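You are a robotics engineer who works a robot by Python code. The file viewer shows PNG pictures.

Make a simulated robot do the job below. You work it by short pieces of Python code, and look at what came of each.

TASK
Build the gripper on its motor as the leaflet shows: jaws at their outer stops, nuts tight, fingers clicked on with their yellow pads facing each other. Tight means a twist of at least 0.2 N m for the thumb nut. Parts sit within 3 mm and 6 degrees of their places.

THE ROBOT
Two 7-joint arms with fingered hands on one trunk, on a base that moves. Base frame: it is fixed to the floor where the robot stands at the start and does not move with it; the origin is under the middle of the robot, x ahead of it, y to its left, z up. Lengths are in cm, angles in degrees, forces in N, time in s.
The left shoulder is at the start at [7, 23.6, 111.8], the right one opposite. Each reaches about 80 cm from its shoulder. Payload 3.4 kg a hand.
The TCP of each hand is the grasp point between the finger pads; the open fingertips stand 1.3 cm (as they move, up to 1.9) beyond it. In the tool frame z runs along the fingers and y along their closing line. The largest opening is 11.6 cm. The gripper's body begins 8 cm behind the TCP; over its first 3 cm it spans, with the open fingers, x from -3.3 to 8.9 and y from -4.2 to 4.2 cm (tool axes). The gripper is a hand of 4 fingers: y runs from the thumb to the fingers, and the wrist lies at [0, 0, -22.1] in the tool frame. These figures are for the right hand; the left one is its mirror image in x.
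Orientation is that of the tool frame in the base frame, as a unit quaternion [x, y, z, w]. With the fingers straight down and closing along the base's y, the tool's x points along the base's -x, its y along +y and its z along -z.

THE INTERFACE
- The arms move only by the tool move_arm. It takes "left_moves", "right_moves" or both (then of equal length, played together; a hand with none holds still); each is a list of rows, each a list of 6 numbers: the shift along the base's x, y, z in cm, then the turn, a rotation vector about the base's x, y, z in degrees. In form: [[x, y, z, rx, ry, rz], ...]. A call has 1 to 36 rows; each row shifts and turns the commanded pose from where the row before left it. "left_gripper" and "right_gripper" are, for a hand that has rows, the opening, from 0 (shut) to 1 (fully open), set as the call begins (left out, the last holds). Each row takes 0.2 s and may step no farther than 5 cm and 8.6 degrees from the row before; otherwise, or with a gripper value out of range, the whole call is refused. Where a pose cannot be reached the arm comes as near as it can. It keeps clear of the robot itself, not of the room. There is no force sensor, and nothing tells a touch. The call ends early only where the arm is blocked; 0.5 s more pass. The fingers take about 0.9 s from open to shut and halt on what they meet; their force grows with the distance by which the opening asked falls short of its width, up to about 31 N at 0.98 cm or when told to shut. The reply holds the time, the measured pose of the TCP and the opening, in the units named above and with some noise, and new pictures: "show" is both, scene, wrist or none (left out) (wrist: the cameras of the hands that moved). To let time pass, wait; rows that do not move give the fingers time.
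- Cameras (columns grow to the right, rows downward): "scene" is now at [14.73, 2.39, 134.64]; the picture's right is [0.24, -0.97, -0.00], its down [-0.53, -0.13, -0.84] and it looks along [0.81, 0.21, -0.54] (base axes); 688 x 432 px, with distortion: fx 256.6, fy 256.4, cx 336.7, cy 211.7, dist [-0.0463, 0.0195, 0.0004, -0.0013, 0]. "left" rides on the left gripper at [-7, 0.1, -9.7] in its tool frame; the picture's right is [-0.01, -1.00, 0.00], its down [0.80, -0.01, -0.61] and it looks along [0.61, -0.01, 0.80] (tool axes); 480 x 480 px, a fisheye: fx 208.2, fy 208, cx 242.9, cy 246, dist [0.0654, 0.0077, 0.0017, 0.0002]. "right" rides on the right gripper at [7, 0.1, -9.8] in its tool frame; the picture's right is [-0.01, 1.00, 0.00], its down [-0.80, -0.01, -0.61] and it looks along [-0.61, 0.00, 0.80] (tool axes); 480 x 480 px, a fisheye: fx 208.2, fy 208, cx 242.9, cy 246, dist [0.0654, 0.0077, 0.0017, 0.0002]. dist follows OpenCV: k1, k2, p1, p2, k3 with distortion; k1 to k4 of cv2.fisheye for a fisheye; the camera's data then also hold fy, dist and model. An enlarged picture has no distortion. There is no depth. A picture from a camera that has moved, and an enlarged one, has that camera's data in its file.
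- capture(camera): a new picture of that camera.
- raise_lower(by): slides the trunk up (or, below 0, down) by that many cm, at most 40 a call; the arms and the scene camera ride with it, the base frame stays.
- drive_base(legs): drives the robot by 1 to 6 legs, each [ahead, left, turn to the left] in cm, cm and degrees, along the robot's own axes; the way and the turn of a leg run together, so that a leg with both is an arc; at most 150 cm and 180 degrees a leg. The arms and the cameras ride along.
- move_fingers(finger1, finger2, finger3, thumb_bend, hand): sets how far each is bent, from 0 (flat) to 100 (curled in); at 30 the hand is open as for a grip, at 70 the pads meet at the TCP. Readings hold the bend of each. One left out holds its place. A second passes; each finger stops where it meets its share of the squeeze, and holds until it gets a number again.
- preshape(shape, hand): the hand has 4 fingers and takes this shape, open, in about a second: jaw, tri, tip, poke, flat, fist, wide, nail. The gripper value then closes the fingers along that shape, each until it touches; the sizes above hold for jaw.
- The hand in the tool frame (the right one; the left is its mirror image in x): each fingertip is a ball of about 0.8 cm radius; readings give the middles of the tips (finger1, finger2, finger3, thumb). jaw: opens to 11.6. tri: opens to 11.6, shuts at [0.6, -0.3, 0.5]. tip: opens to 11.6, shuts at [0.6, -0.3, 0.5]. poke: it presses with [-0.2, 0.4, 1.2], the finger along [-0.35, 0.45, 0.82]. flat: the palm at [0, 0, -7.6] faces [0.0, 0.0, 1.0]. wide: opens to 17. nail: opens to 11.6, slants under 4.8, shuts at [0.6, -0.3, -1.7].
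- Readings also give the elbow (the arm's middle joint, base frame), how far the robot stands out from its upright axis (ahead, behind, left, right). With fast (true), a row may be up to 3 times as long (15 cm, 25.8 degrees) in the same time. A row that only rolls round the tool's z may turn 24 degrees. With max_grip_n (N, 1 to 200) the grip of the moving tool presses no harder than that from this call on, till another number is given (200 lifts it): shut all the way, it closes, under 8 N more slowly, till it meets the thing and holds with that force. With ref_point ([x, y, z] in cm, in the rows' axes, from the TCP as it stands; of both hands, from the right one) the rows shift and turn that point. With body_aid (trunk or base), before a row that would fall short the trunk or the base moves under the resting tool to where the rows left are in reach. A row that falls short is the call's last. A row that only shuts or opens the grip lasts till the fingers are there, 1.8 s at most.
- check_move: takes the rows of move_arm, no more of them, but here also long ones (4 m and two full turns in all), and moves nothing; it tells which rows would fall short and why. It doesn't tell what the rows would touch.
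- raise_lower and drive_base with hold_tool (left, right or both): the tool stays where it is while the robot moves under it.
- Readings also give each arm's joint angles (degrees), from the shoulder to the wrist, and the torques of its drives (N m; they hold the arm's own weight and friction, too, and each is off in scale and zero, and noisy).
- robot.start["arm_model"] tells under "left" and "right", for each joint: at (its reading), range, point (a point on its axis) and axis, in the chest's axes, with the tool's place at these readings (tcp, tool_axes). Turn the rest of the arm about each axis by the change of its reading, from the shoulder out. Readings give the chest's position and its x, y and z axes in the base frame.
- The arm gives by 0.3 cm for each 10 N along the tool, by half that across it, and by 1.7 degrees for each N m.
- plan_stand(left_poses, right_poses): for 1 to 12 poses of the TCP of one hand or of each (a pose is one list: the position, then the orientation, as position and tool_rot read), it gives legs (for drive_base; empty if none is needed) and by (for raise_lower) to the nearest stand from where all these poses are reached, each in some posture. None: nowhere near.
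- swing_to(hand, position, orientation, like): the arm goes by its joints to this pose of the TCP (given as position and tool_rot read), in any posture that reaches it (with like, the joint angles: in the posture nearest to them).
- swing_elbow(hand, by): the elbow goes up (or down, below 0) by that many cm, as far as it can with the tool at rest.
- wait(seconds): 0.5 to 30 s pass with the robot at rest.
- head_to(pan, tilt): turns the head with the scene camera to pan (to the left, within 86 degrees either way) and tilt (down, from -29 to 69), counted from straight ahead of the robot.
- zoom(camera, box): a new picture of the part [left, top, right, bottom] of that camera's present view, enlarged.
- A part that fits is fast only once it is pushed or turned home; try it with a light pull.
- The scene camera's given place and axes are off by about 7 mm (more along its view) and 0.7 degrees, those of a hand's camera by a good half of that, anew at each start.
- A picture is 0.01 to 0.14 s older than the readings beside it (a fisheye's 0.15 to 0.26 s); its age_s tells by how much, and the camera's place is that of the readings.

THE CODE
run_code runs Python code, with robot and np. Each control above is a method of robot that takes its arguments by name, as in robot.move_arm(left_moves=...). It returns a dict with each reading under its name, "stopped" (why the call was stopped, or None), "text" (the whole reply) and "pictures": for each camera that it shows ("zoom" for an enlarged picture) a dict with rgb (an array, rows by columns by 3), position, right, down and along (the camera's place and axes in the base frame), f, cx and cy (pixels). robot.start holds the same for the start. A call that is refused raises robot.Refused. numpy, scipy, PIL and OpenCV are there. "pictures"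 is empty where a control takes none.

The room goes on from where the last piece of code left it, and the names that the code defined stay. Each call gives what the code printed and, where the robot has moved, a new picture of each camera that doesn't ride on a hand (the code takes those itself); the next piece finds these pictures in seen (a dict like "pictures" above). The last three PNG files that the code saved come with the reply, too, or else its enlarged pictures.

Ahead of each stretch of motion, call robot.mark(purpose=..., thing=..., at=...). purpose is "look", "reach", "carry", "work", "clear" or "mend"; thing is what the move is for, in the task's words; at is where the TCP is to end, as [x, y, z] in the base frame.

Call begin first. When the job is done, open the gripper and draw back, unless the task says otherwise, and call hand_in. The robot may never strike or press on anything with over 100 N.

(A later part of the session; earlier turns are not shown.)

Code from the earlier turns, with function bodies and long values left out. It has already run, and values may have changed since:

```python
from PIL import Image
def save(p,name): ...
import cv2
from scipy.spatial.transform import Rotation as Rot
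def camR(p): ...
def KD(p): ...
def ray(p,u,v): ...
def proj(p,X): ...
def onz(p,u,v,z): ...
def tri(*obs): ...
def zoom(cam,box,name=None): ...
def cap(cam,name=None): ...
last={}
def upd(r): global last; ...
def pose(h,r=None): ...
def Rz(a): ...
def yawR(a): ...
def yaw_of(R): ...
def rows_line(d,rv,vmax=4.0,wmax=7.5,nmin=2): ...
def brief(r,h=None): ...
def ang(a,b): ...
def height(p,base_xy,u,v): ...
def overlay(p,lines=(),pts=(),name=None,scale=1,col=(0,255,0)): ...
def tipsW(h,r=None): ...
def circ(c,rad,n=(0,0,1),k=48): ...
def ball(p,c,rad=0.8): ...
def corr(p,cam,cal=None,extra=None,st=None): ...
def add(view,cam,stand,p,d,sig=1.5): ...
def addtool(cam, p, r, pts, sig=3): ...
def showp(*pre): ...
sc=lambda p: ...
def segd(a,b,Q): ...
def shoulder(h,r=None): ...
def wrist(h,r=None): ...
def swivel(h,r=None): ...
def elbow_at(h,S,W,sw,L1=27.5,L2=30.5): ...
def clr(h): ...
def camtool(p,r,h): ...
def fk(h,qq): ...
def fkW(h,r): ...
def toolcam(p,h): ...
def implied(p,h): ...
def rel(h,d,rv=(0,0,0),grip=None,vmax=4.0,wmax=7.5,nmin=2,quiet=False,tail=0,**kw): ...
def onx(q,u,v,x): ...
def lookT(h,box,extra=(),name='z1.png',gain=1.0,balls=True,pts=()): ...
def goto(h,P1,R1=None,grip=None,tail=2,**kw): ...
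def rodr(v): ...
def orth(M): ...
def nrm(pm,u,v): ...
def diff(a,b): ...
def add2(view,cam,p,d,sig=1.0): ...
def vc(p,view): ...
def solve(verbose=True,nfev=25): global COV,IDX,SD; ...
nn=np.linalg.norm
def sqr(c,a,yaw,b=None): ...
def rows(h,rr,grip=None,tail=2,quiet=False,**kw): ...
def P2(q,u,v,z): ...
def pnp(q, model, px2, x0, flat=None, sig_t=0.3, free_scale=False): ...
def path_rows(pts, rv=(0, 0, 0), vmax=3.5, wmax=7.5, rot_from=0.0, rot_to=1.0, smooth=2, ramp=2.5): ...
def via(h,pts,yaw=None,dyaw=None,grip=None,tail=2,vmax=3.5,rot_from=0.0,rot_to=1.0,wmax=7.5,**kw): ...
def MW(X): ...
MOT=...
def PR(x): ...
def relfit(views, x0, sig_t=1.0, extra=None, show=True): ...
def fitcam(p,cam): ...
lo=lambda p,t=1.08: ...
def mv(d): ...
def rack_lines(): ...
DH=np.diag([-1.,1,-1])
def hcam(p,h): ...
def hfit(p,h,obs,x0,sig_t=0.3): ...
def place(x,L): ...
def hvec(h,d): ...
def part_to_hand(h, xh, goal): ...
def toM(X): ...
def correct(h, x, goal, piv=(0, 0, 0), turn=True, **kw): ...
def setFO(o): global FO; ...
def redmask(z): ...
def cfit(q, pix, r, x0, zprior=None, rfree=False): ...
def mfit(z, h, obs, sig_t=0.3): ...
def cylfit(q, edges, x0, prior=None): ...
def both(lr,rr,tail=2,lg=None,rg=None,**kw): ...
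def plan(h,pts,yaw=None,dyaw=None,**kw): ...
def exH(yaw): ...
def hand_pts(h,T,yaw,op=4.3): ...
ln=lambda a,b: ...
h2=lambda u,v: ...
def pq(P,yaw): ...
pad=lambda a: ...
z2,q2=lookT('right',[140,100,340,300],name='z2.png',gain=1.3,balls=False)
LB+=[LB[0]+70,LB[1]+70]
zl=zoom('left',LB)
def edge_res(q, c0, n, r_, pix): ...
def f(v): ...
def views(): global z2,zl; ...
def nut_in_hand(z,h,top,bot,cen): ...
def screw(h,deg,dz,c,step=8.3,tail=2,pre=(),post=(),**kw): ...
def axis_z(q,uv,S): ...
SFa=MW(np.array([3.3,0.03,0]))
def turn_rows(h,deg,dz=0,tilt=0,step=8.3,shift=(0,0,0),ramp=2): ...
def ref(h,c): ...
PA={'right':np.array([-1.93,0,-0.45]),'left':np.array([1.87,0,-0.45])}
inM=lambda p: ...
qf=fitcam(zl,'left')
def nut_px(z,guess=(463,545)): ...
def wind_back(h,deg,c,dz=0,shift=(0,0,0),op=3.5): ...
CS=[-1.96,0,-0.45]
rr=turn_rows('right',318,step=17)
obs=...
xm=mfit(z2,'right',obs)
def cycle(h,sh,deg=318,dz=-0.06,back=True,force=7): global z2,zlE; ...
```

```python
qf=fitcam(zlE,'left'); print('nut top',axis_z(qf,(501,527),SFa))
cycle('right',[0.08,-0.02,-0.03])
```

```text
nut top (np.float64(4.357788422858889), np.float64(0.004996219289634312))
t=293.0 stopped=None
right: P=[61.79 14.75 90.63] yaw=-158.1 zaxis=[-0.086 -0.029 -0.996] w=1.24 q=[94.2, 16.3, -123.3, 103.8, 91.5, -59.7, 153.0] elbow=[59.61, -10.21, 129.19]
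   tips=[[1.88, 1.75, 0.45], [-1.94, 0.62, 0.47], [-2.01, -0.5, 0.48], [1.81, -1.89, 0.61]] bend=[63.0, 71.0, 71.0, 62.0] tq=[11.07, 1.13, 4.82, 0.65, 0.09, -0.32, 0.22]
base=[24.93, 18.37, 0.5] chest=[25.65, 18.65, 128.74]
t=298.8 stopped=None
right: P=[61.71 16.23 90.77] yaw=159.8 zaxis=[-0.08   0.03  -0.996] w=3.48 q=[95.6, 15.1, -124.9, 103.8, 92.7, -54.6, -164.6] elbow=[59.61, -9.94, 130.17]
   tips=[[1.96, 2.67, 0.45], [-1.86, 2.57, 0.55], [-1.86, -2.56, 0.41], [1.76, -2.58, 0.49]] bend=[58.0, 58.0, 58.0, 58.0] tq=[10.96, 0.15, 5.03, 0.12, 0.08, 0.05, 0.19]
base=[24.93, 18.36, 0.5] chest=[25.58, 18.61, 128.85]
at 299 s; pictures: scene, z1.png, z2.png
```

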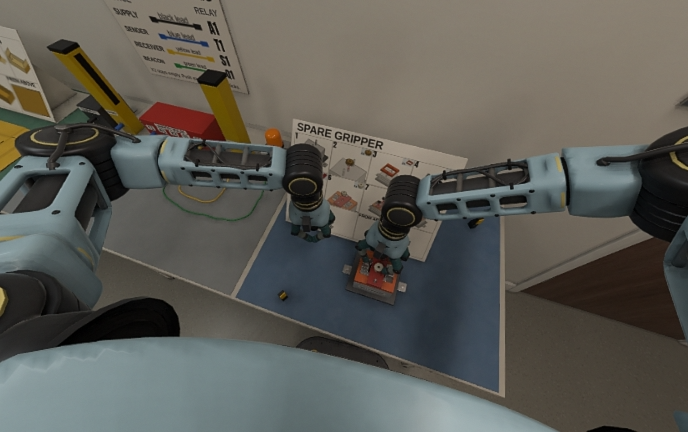

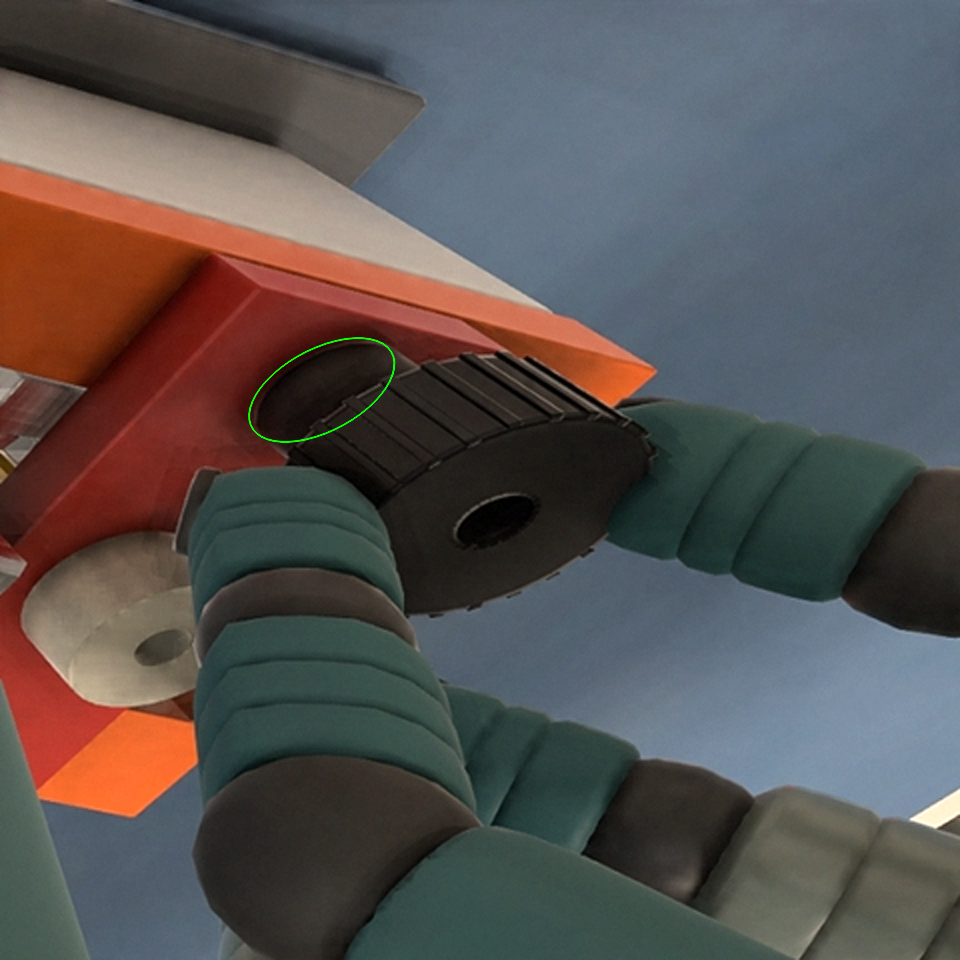

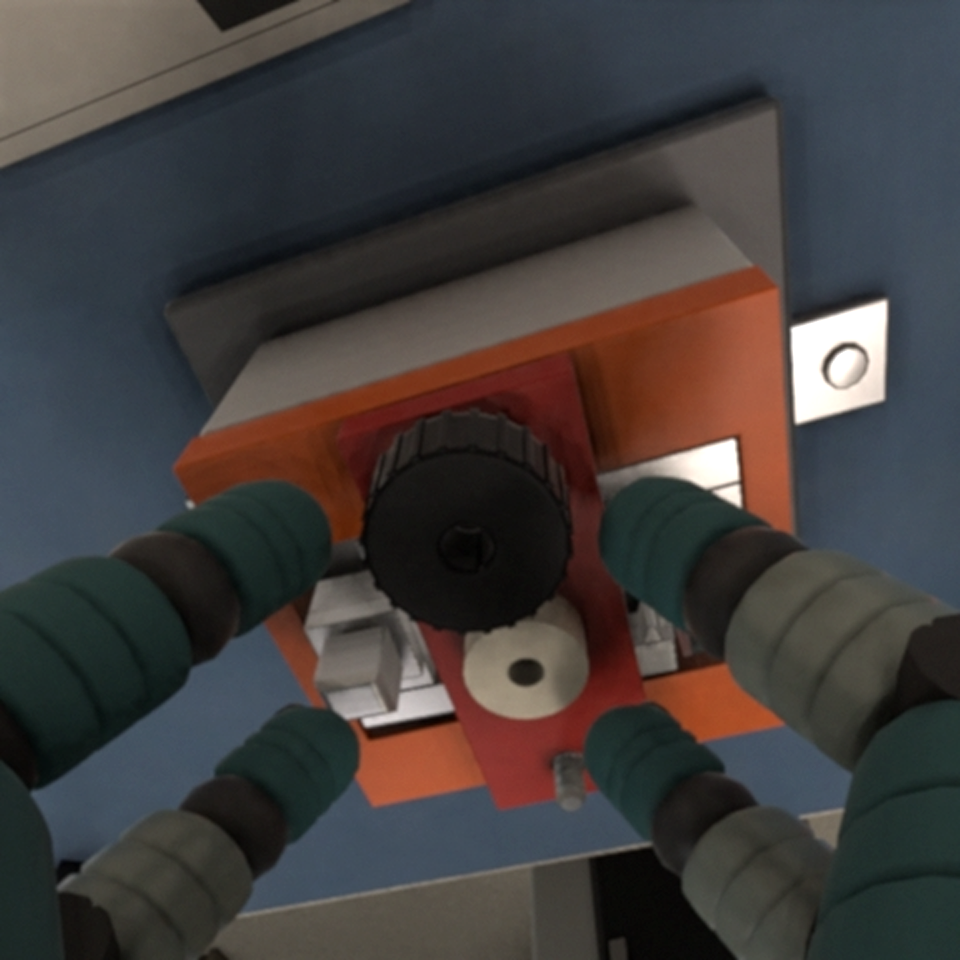

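```python
qf=fitcam(zlE,'left'); print('nut top',axis_z(qf,(496,521),SFa))
obs=[('studN',(571,800)),('bush',(526,672)),('fFR',(778,287)),('wFR',(739,436)),('fNL',(373,806)),('fFL',(174,469)),('cNL',(499,810))]
xm=mfit(z2,'right',obs); print('pinch',inM(PA['right']))
def tq7(h,k=3):
    return last[h+'_joint torques'][6]
def side(o):
    global zlE
    zlE=zoom(o,LB); im=overlay(fitcam(zlE,o),[circ(SFa+[0,0,1.85],0.74)],scale=2); Image.fromarray(np.clip(im*1.8,0,255).astype(np.uint8)).save('z1.png')
sh=np.array([3.28,0.03,3.78])-inM(PA['right']); print(sh)
r=rows('right',[list(mv(sh*0.8)),[0,0,0],[0,0,0]],grip=0,tail=1,max_grip_n=7,quiet=True)
log=[]
for k in range(4):
    r=rows('right',turn_rows('right',-79,dz=-0.01,step=8.3,ramp=1),tail=0,ref_point=ref('right',CS),max_grip_n=14,quiet=True)
    print(k,round(yaw_of(pose('right')[1]),1),last['right_joint torques'],last['right_fingertips'][0],last['right_fingertips'][3])
    if tq7('right')>0.32: break
side('left'); z2,_=lookT('right',[140,100,340,300],name='z2.png',gain=1.5,balls=False)
```

```text
nut top (np.float64(4.272865781262794), np.float64(0.008040977881180258))
expected [   0.987    1.167   -4.821   -1.384   -4.7   -164.274]
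pose [   0.776    0.982   -4.468   -1.439   -4.713 -164.356] +- [0.021 0.014 0.036 0.269 0.243 0.177] rms 0.84
res [[3, 4], [1, 0], [0, 1], [-1, -1], [0, 0], [0, -1], [-2, -3]]
pinch [3.191 0.118 3.773]
[ 0.089 -0.088  0.007]
0 80.6 [12.73, 1.48, 6.99, -1.79, -0.92, 0.43, 0.11] [1.9, 1.97, 0.42] [1.78, -1.59, 0.42]
1 1.9 [13.92, 1.83, 6.31, -3.68, -1.81, 0.16, 0.24] [1.89, 1.81, 0.41] [1.95, -1.66, 0.37]
2 -77.0 [13.49, 3.28, 4.55, -2.42, -1.16, -0.98, 0.29] [1.96, 1.69, 0.36] [1.92, -1.82, 0.34]
3 -155.9 [10.99, 1.53, 4.85, -0.36, -0.04, -0.56, 0.18] [1.96, 1.69, 0.36] [1.87, -1.95, 0.4]
at 311 s; pictures: scene, z1.png, z2.png
```

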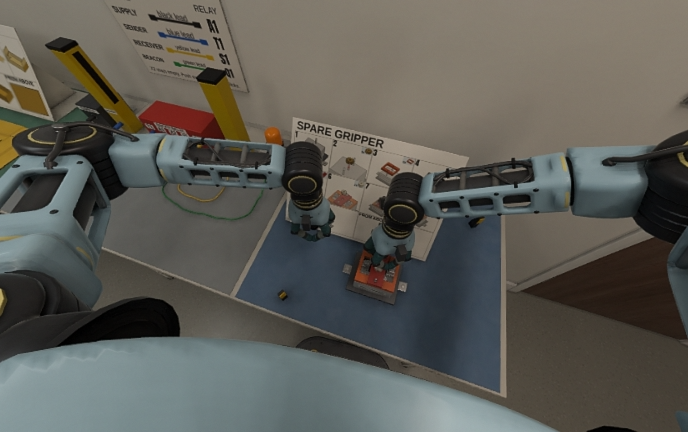

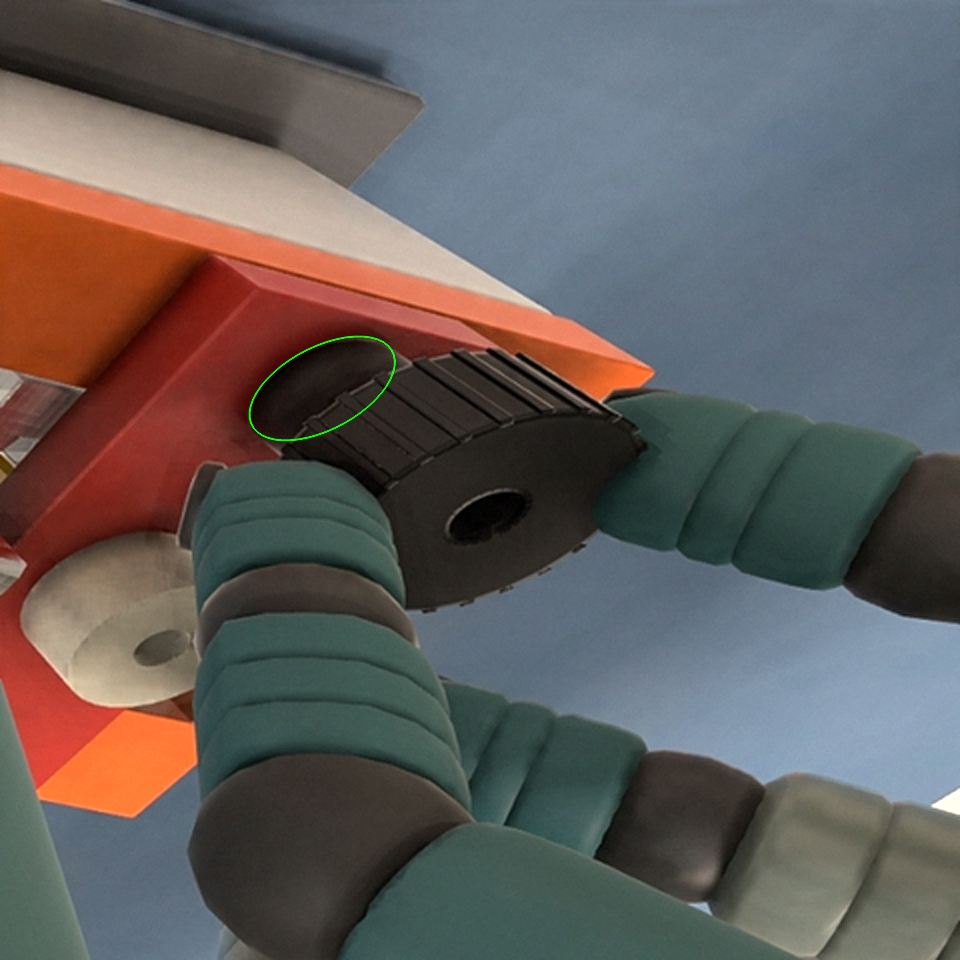

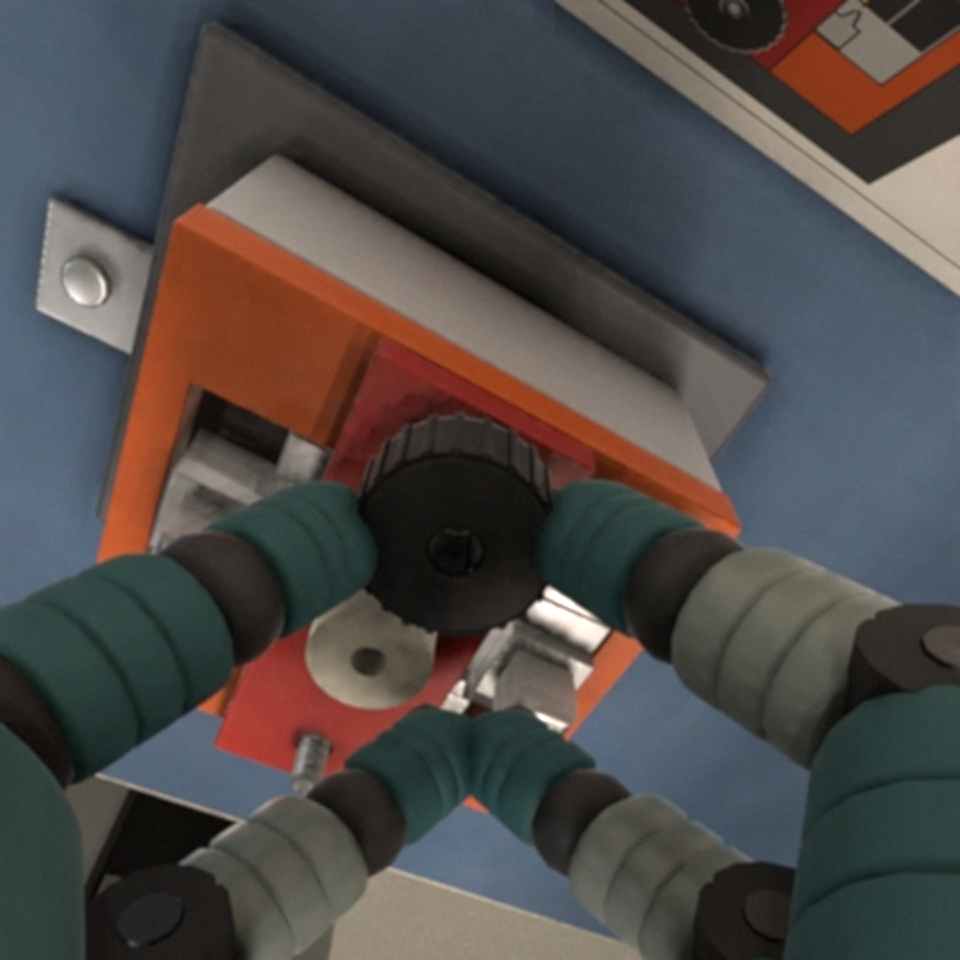

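```python
qf=fitcam(zlE,'left'); print('nut top',axis_z(qf,(488,516),SFa))
def FK(h,q):
    m=robot.start['arm_model'][h]; Rr=np.eye(3); t=np.zeros(3); ax=[];pt=[]
    for i in range(7):
        a=np.array(m['axis'][i]); a=a/nn(a); p=np.array(m['point'][i]); ax.append(Rr@a); pt.append(Rr@p+t)
        Ri=Rot.from_rotvec(a*(q[i]-m['at'][i]),degrees=True).as_matrix(); t=Rr@(p-Ri@p)+t; Rr=Rr@Ri
    return np.array(ax),np.array(pt),Rr@np.array(m['tcp'])+t,Rr@np.array(m['tool_axes']).T
SIG=np.array([.45,.45,.25,.25,.07,.07,.03])
def wrench(h,q,tq,tq0,c):
    # force (N) and twist about the vertical (N m) that the HAND puts on the thing at point c (level hand axes)
    ax,pt,T,Rt=FK(h,q); X=T+Rt@(DH@np.array(c,float))
    J=np.array([np.r_[np.cross(ax[i],X-pt[i])/100,ax[i][2]] for i in range(7)])
    w,*_=np.linalg.lstsq(J/SIG[:,None],(np.array(tq)-tq0)/SIG,rcond=None); return w,np.round((J@w-(np.array(tq)-tq0))/SIG,1)
print(FK('right',last['right_joint angles'])[2]+last['chest position'],pose('right')[0])
T0=np.array([10.7,0.55,5.15,0.2,0.08,0.04,0.17])
for yw,tq,q in ((80.6,[12.73,1.48,6.99,-1.79,-0.92,0.43,0.11],[97,14,-126,103,92,-52,-86]),(1.9,[13.92,1.83,6.31,-3.68,-1.81,0.16,0.24],[94,15,-124,103,86,-55,-6]),(-77,[13.49,3.28,4.55,-2.42,-1.16,-0.98,0.29],[93,16,-122,103,86,-61,74]),(-156,last['right_joint torques'],last['right_joint angles'])):
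    w,res=wrench('right',q,tq,T0,CS); print(yw,w,'in hand axes',Rot.from_euler('z',-yw,degrees=True).apply(w[:3]),res)
```

```text
nut top (np.float64(4.195205145963229), np.float64(0.014882059071867512))
[61.727 14.368 90.767] [61.85 14.62 90.62]
80.6 [ 5.236  1.517  2.324 -0.026] in hand axes [ 2.352 -4.918  2.324] [ 1.5 -0.5 -1.  -0.9  1.   0.4 -0.3]
1.9 [ 9.799  0.472 -0.371 -0.057] in hand axes [ 9.809  0.147 -0.371] [ 1.1  1.6 -1.  -1.4  1.5  0.9 -0.6]
-77 [ 6.093 -4.851  2.114 -0.017] in hand axes [6.097 4.846 2.114] [ 0.4  0.  -0.3 -1.2  0.8  0.2 -0.3]
-156 [ 0.484 -2.653  1.912  0.037] in hand axes [0.637 2.621 1.912] [ 1.1 -0.3 -0.7  0.8 -0.3  0.2  0.2]
at 311 s; pictures: none, as the robot has not moved
```

```python
CS=[-1.87,0,-0.45]
r=rows('right',[[0,0,0]],grip=3.5/11.6,tail=0,quiet=True,max_grip_n=7)
r=rows('right',turn_rows('right',216,step=17,shift=(0,0.03,0)),tail=3,ref_point=ref('right',CS),fast=True)
T0=0.5*(T0+np.array(last['right_joint torques'])); print(T0)
z2,_=lookT('right',[140,100,340,300],name='z2.png',gain=1.5,balls=False)
```

```text
t=315.2 stopped=None
right: P=[64.42 16.94 90.78] yaw=59.9 zaxis=[ 0.044  0.067 -0.997] w=3.49 q=[98.5, 13.7, -127.1, 104.3, 86.5, -50.2, -59.5] elbow=[59.7, -8.52, 130.63]
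   tips=[[1.96, 2.61, 0.56], [-1.88, 2.44, 0.48], [-1.88, -2.53, 0.49], [1.79, -2.59, 0.48]] bend=[58.0, 58.0, 58.0, 58.0] tq=[10.64, 0.71, 4.95, -0.02, -0.03, 0.01, 0.21]
base=[24.93, 18.36, 0.5] chest=[25.56, 18.53, 128.44]
[10.67   0.63   5.05   0.09   0.025  0.025  0.19 ]
at 315 s; pictures: scene, z2.png
```

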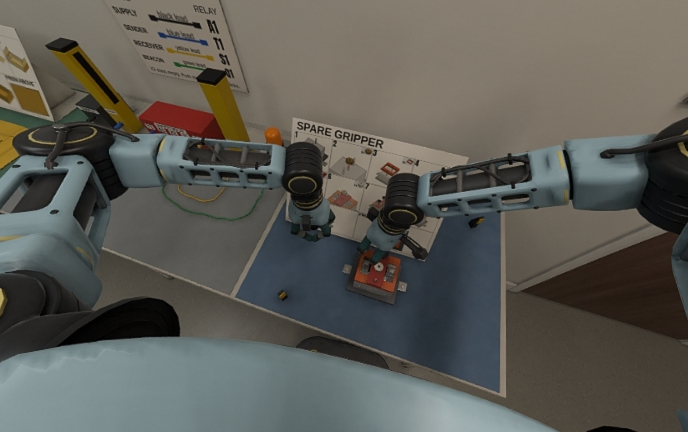

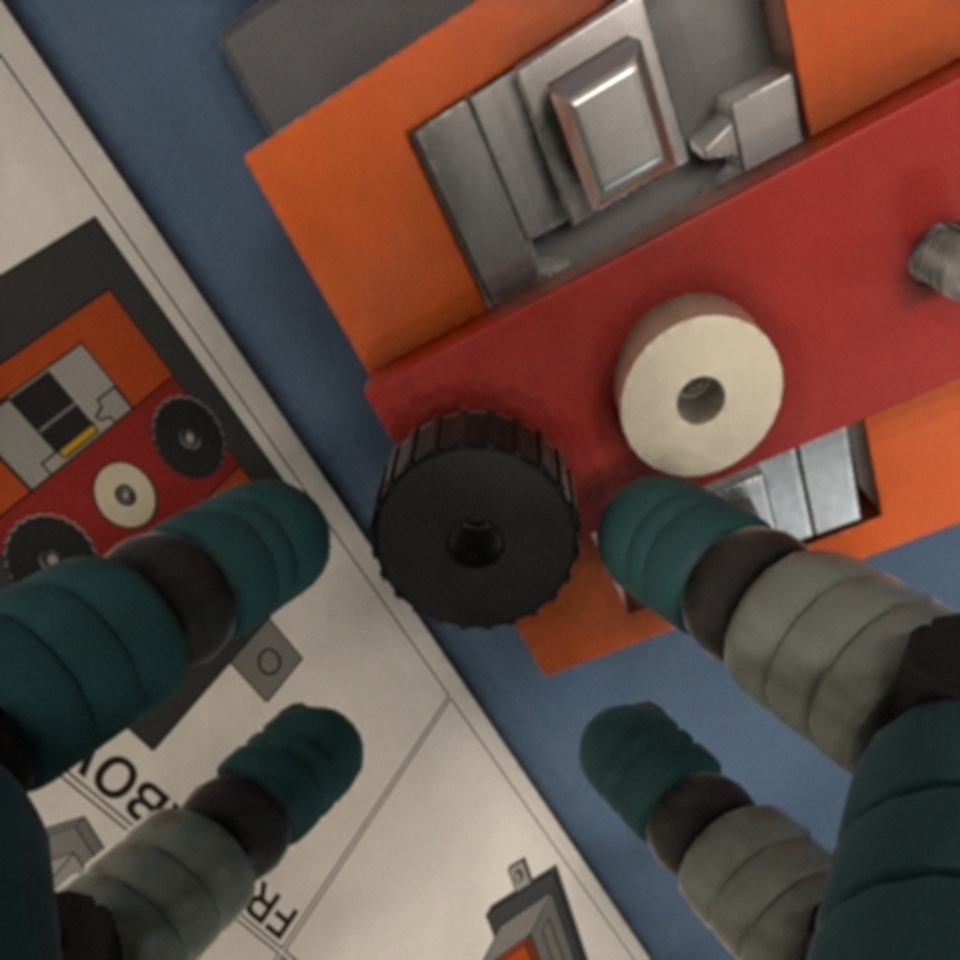

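```python
obs=[('bush',(701,399)),('fFR',(243,157)),('wFR',(407,132)),('wNL',(879,515)),('fFL',(548,676)),('cFR',(363,390))]
xm=mfit(z2,'right',obs); print('pinch',inM(CS),'nut px',2*proj(hcam(z2,'right'),[xm[:3]+PR(xm)@[3.3,0.03,4.19]])+.5)
```

```text
expected [ -3.727   3.184  -4.43   -4.037   2.233 -64.481]
pose [ -3.743   3.114  -4.176  -4.012   2.169 -64.286] +- [0.016 0.013 0.039 0.25  0.262 0.16 ] rms 0.6
res [[0, 0], [1, -1], [-1, 1], [2, -1], [-3, 0], [0, 1]]
pinch [3.474 0.07  3.875] nut px [[474.776 545.082]]
at 315 s; pictures: none, as the robot has not moved
```

```python
r=rows('right',[list(mv(np.array([-0.15,-0.04,-0.18]))),[0,0,0],[0,0,0]],grip=0,tail=1,max_grip_n=7,quiet=True)
def tw(h):
    w,res=wrench(h,last[h+'_joint angles'],last[h+'_joint torques'],T0,CS); return w
print('closed',tw('right'))
for k in range(5):
    r=rows('right',turn_rows('right',-24,step=8.3,ramp=1),tail=0,ref_point=ref('right',CS),max_grip_n=22,quiet=True)
    w=tw('right'); print(k,round(yaw_of(pose('right')[1]),1),w,last['right_joint torques'][6],last['right_fingertips'][0],last['right_fingertips'][3])
    if w[3]<-0.15: break
side('left'); z2,_=lookT('right',[170,140,310,280],name='z2.png',gain=1.8,balls=False)
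```

```text
closed [-0.037 -0.395  2.327  0.037]
0 35.9 [ 2.668 -2.497  1.942 -0.026] 0.15 [1.89, 1.76, 0.37] [1.78, -1.7, 0.26]
1 11.9 [ 2.672 -3.524  1.771 -0.095] 0.21 [1.89, 1.76, 0.37] [1.78, -1.7, 0.26]
2 -11.8 [ 3.714 -3.391  0.154 -0.156] 0.3 [1.89, 1.76, 0.37] [1.78, -1.7, 0.26]
at 320 s; pictures: scene, z1.png, z2.png
```

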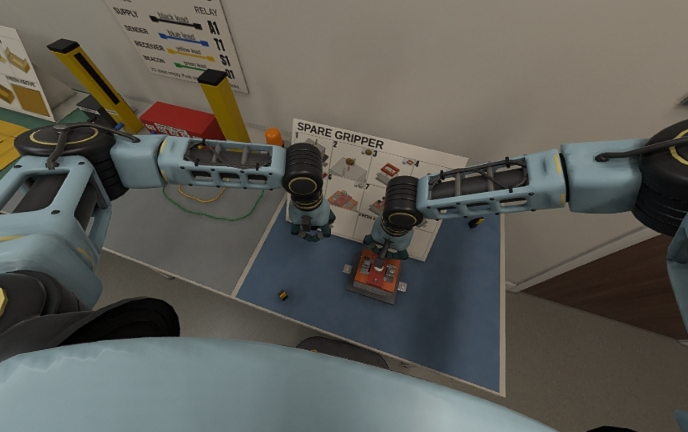

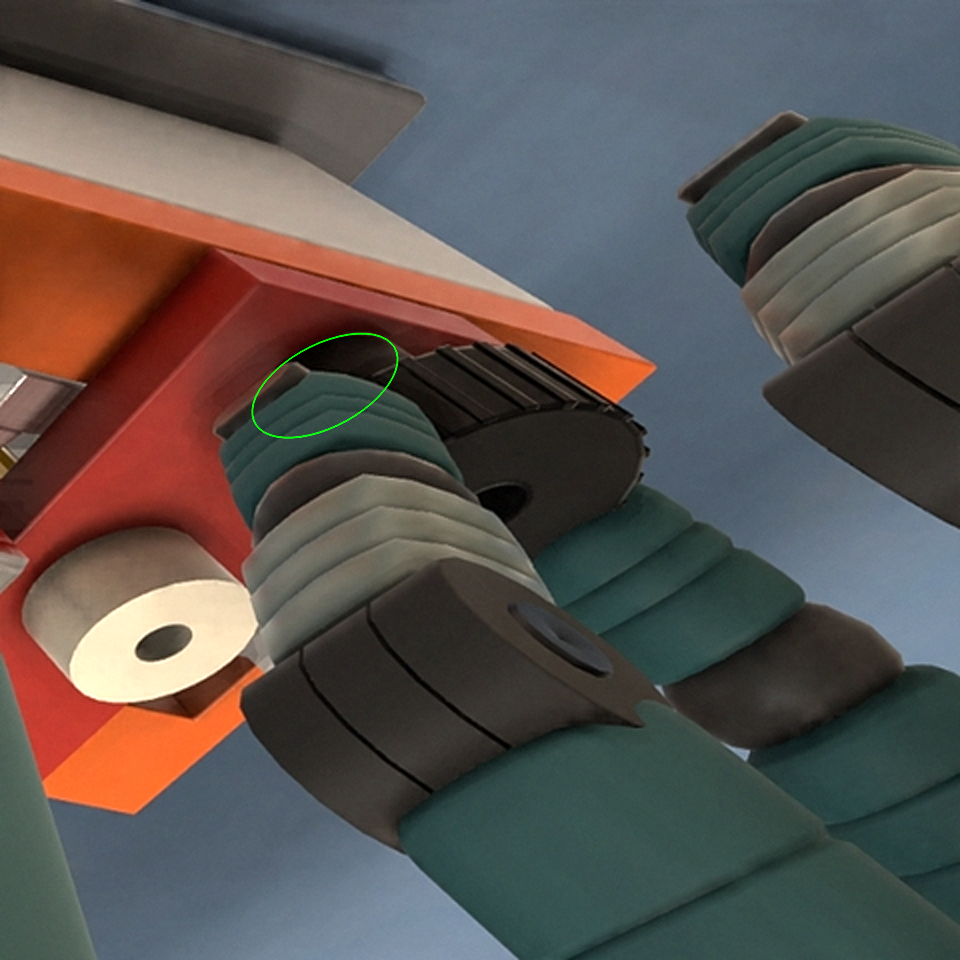

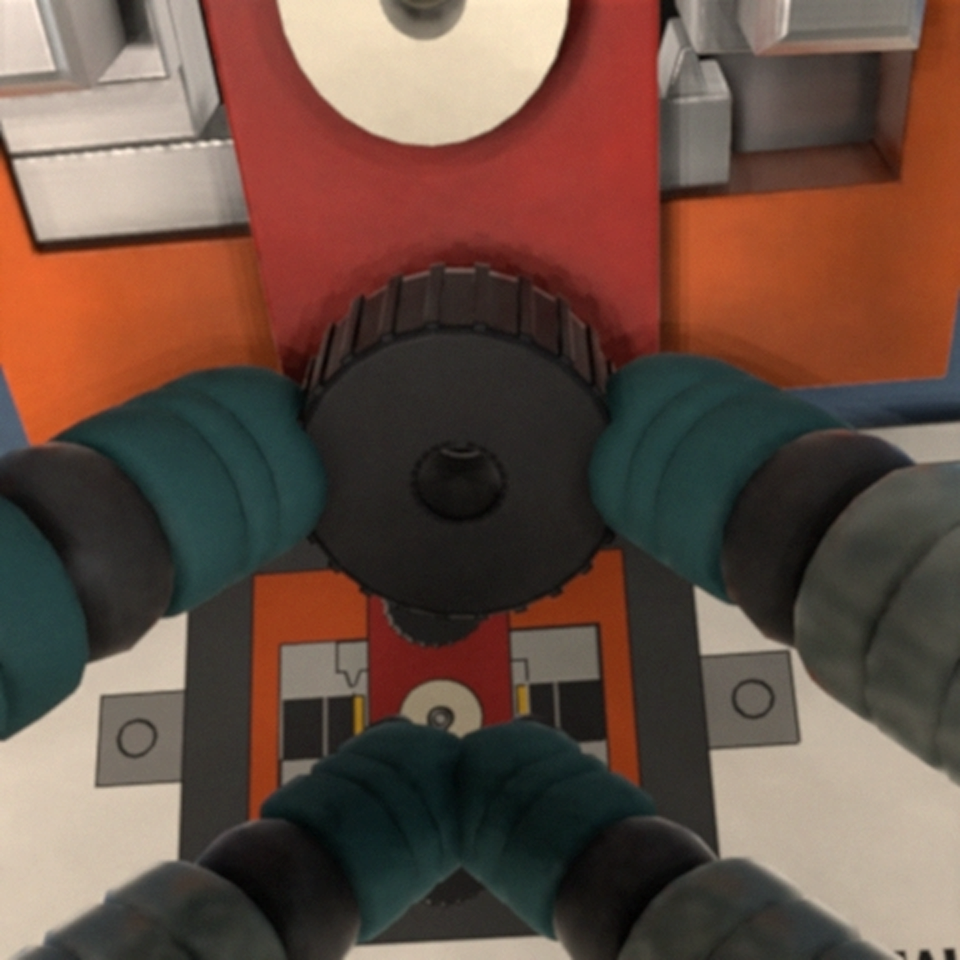

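```python
strips=[z2['rgb'][120:200,140:330]]
for k in range(5):
    r=rows('right',turn_rows('right',-12,step=6,ramp=1),tail=1,ref_point=ref('right',CS),max_grip_n=26,quiet=True)
    w=tw('right'); print(k,round(yaw_of(pose('right')[1]),1),w,last['right_joint torques'][6],last['right_fingertips'][0],last['right_fingertips'][3])
    zz=zoom('right',[170,140,310,280]); strips.append(zz['rgb'][120:200,140:330])
    if w[3]<-0.38: break
im=np.vstack(strips); im=cv2.resize(im,None,fx=3,fy=3,interpolation=cv2.INTER_CUBIC); Image.fromarray(np.clip(im*2.5,0,255).astype(np.uint8)).save('z1.png')
z2,_=lookT('right',[170,140,310,280],name='z2.png',gain=1.8,balls=False)
```

```text
0 -23.4 [ 3.42  -3.573 -0.644 -0.2  ] 0.35 [1.89, 1.76, 0.37] [1.78, -1.7, 0.26]
1 -35.8 [ 8.751 -9.338  2.393 -0.228] 0.38 [1.89, 1.76, 0.37] [1.79, -1.56, 0.34]
2 -47.7 [  7.472 -11.284   3.334  -0.261] 0.43 [1.89, 1.76, 0.37] [1.79, -1.56, 0.34]
3 -60.0 [ 1.813 -6.254  1.461 -0.106] 0.27 [1.89, 1.76, 0.37] [1.83, -1.65, 0.36]
4 -71.7 [ 0.01  -4.614  0.075 -0.289] 0.46 [1.89, 1.76, 0.37] [1.83, -1.65, 0.36]
at 325 s; pictures: scene, z1.png, z2.png
```

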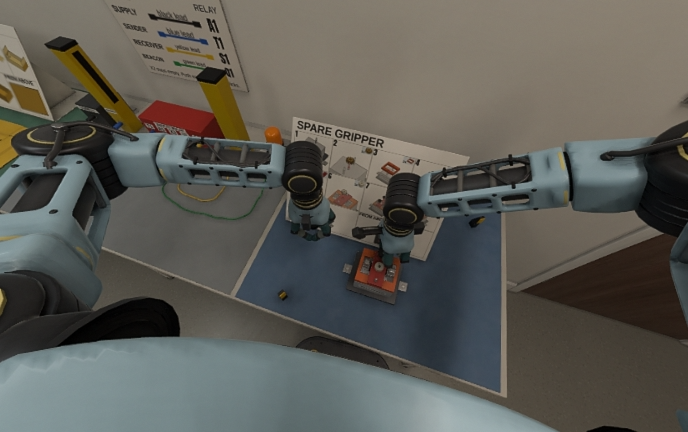

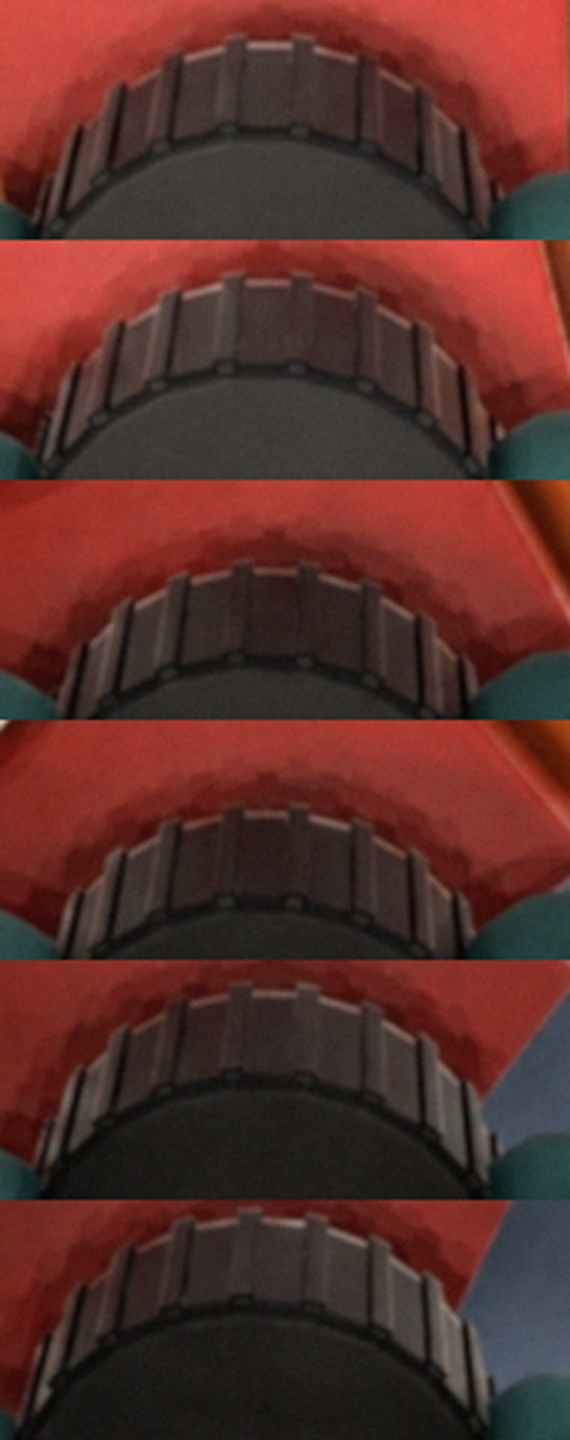

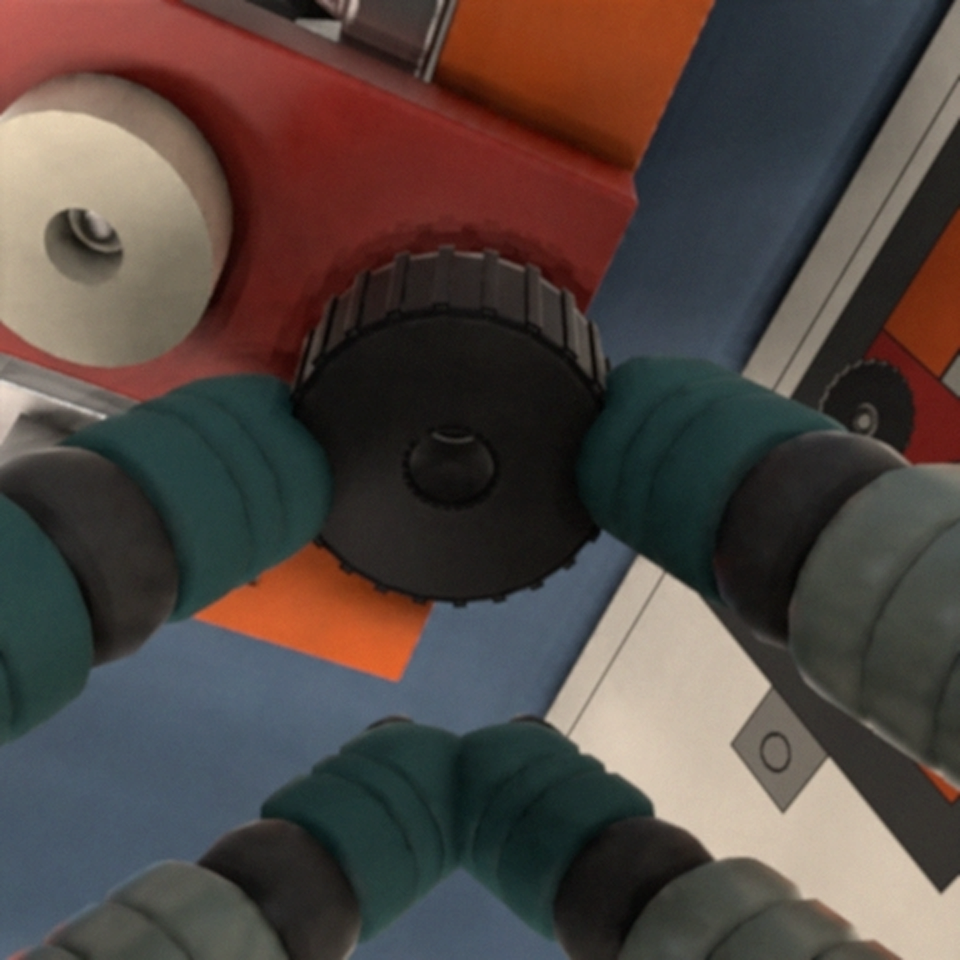

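```python
zz=zoom('right',[170,140,310,280]); strips=[zz['rgb'][115:195,140:330]]
r=rows('right',[[0,0.07,0.03]],tail=1,max_grip_n=200,quiet=True); print(tw('right'),last['right_fingertips'])
zz=zoom('right',[170,140,310,280]); strips.append(zz['rgb'][115:195,140:330])
for k in range(3):
    r=rows('right',turn_rows('right',-6,step=6,ramp=1),tail=1,ref_point=ref('right',CS),quiet=True)
    w=tw('right'); print(k,round(yaw_of(pose('right')[1]),1),w,last['right_joint torques'][6],last['right_fingertips'][0],last['right_fingertips'][3])
    zz=zoom('right',[170,140,310,280]); strips.append(zz['rgb'][115:195,140:330])
    if w[3]<-0.38 or nn(w[:3])>12: break
im=np.vstack(strips); im=cv2.resize(im,None,fx=3,fy=3,interpolation=cv2.INTER_CUBIC); Image.fromarray(np.clip(im*2.5,0,255).astype(np.uint8)).save('z1.png')
z2,_=lookT('right',[170,140,310,280],name='z2.png',gain=1.8,balls=False)
```

```text
[-0.768 -3.556  2.687 -0.305] [[1.88, 1.63, 0.45], [-1.83, 0.45, 0.27], [-1.85, -0.57, 0.31], [1.83, -1.65, 0.36]]
0 -77.5 [-0.069 -5.161  4.656 -0.315] 0.48 [1.88, 1.63, 0.45] [1.83, -1.65, 0.36]
1 -83.7 [ 0.466 -4.205  2.864 -0.371] 0.56 [1.88, 1.63, 0.45] [1.83, -1.65, 0.36]
2 -89.5 [ 0.095 -3.523  4.204 -0.409] 0.6 [1.88, 1.63, 0.45] [1.83, -1.65, 0.36]
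at 329 s; pictures: scene, z1.png, z2.png
```

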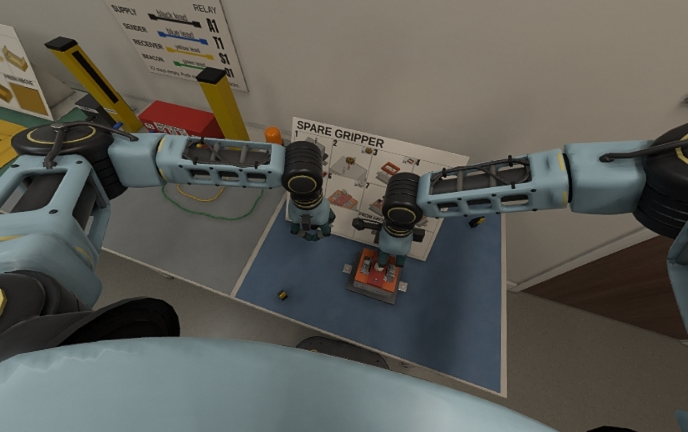

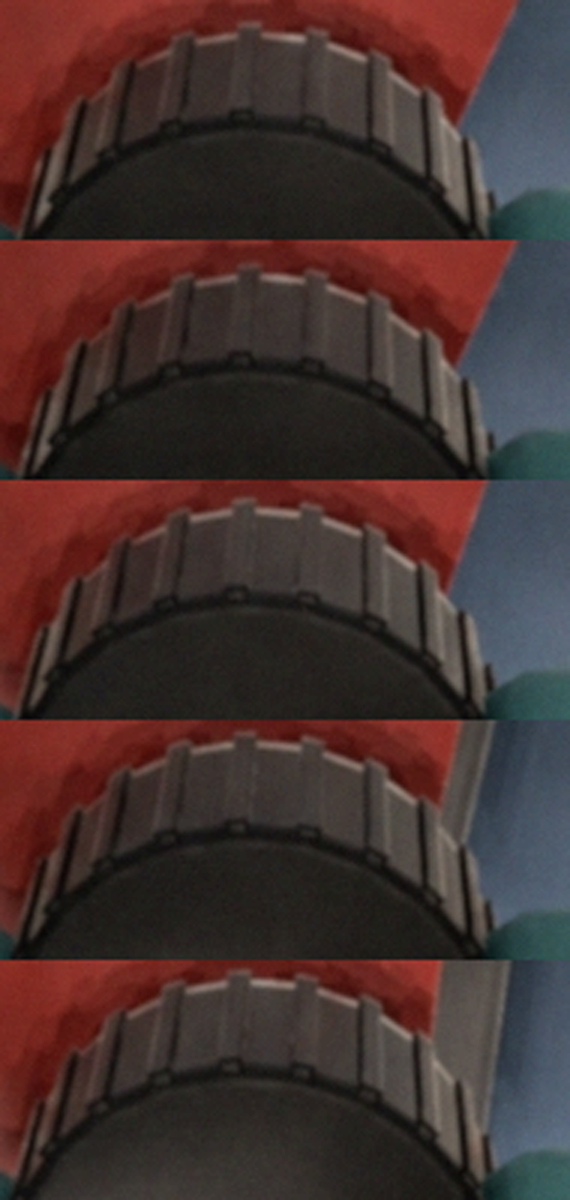

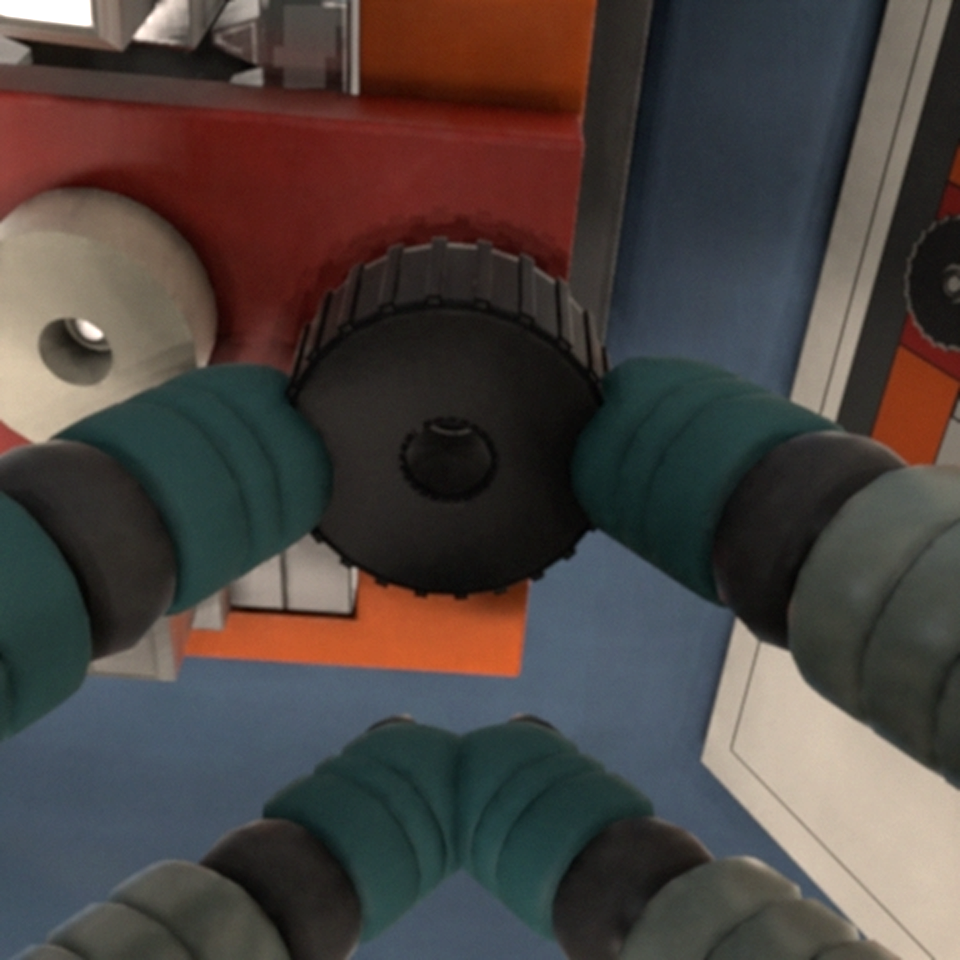

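```python
robot.mark(purpose='clear',thing='thumb nut',at=[64.4,-1.5,93.3])
r=rows('right',[[0,0,0],[0,0,0]],grip=3.6/11.6,tail=0,quiet=True,max_grip_n=20)
P,R=pose('right')
def orient_rows(rr,R0,R1,rot_from=0.0,rot_to=1.0):
    # fill the turns of the rows so that the tool goes from R0 to R1 (by yaw and lean), in step with the way
    s=np.r_[0,np.cumsum([nn(a[:3]) for a in rr])]; u=np.clip((s/s[-1]-rot_from)/(rot_to-rot_from),0,1); rv=(R1*R0.inv()).as_rotvec(degrees=True)
    return [list(a[:3])+list(rv*(u[i+1]-u[i])) for i,a in enumerate(rr)]
rv=(yawR(28)*R.inv()).as_rotvec(degrees=True); print(rv)
rr=path_rows(np.array([[P[0],P[1],94.5],[64,6,94.5],[64.4,-1.5,93.3]])-P,rv,vmax=2.5,wmax=8,rot_from=0.1)
r=rows('right',rr,tail=0)
z,q=lookT('left',[170,140,310,280],name='z1.png',gain=1.5,balls=False)
cL=P2(hcam(z,'left'),489,522,0.2); print(cL)
YL0=-24.0; SNa=MW(np.array([-3.3,0,0]))
T=SNa-cL[0]*exH(YL0)-cL[1]*exH(YL0+90); T[2]=86.05+5.9-0.2; print(T)
robot.mark(purpose='carry',thing='second thumb nut',at=[float(v) for v in T])
lr=plan('left',[[56,24,93.8],[T[0],T[1],93.6],T],yaw=YL0,vmax=2.0,ramp=3,rot_to=0.6)
r=rows('left',lr,tail=3)
z2,q2=lookT('left',[140,100,340,300],name='z2.png',gain=1.3,balls=False)
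pr=cap('right'); qr=corr(pr,'right'); c0=proj(qr,[MW(np.array([-3.3,0,3.5]))])[0]; print(c0)
LB=[int(np.clip(c0[0]-35,0,410)),int(c0[1])-35]; LB+=[LB[0]+70,LB[1]+70]
zl=zoom('right',LB); im=overlay(corr(zl,'right'),pts=[MW(MOT['studN'])],scale=2); Image.fromarray(np.clip(im*1.8,0,255).astype(np.uint8)).save('z3.png')
```

```text
[  3.746   4.91  117.908]
t=334.8 stopped=None
right: P=[64.33 -1.44 93.24] yaw=28.0 zaxis=[-0.005  0.003 -1.   ] w=3.65 q=[99.2, 52.4, -125.2, 118.9, 81.2, -62.8, -50.9] elbow=[51.01, -25.03, 129.59]
   tips=[[1.95, 2.54, 0.58], [-1.89, 2.61, 0.36], [-1.9, -2.53, 0.51], [1.81, -2.65, 0.49]] bend=[58.0, 58.0, 58.0, 57.0] tq=[9.57, -0.68, 5.48, 0.81, 0.17, -0.09, 0.21]
base=[24.93, 18.36, 0.5] chest=[25.59, 18.37, 128.37]
[1.966 0.16  0.2  ]
[54.849 16.532 91.75 ]
t=339.0 stopped=None
left: P=[54.64 16.77 91.57] yaw=-23.8 zaxis=[ 0.004  0.001 -1.   ] w=1.24 q=[69.3, 15.5, -100.8, 113.2, 64.7, -83.6, 167.0] elbow=[57.24, 46.95, 118.23]
   tips=[[-1.86, 1.87, 0.46], [1.91, 0.62, 0.44], [1.87, -0.6, 0.4], [-1.8, -1.7, 0.49]] bend=[62.0, 71.0, 71.0, 64.0] tq=[9.64, -1.83, 6.12, 1.77, -0.05, -0.06, -0.05]
base=[24.93, 18.36, 0.5] chest=[25.63, 18.45, 128.49]
[436.31  228.383]
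at 339 s; pictures: scene, z1.png, z2.png, z3.png
```

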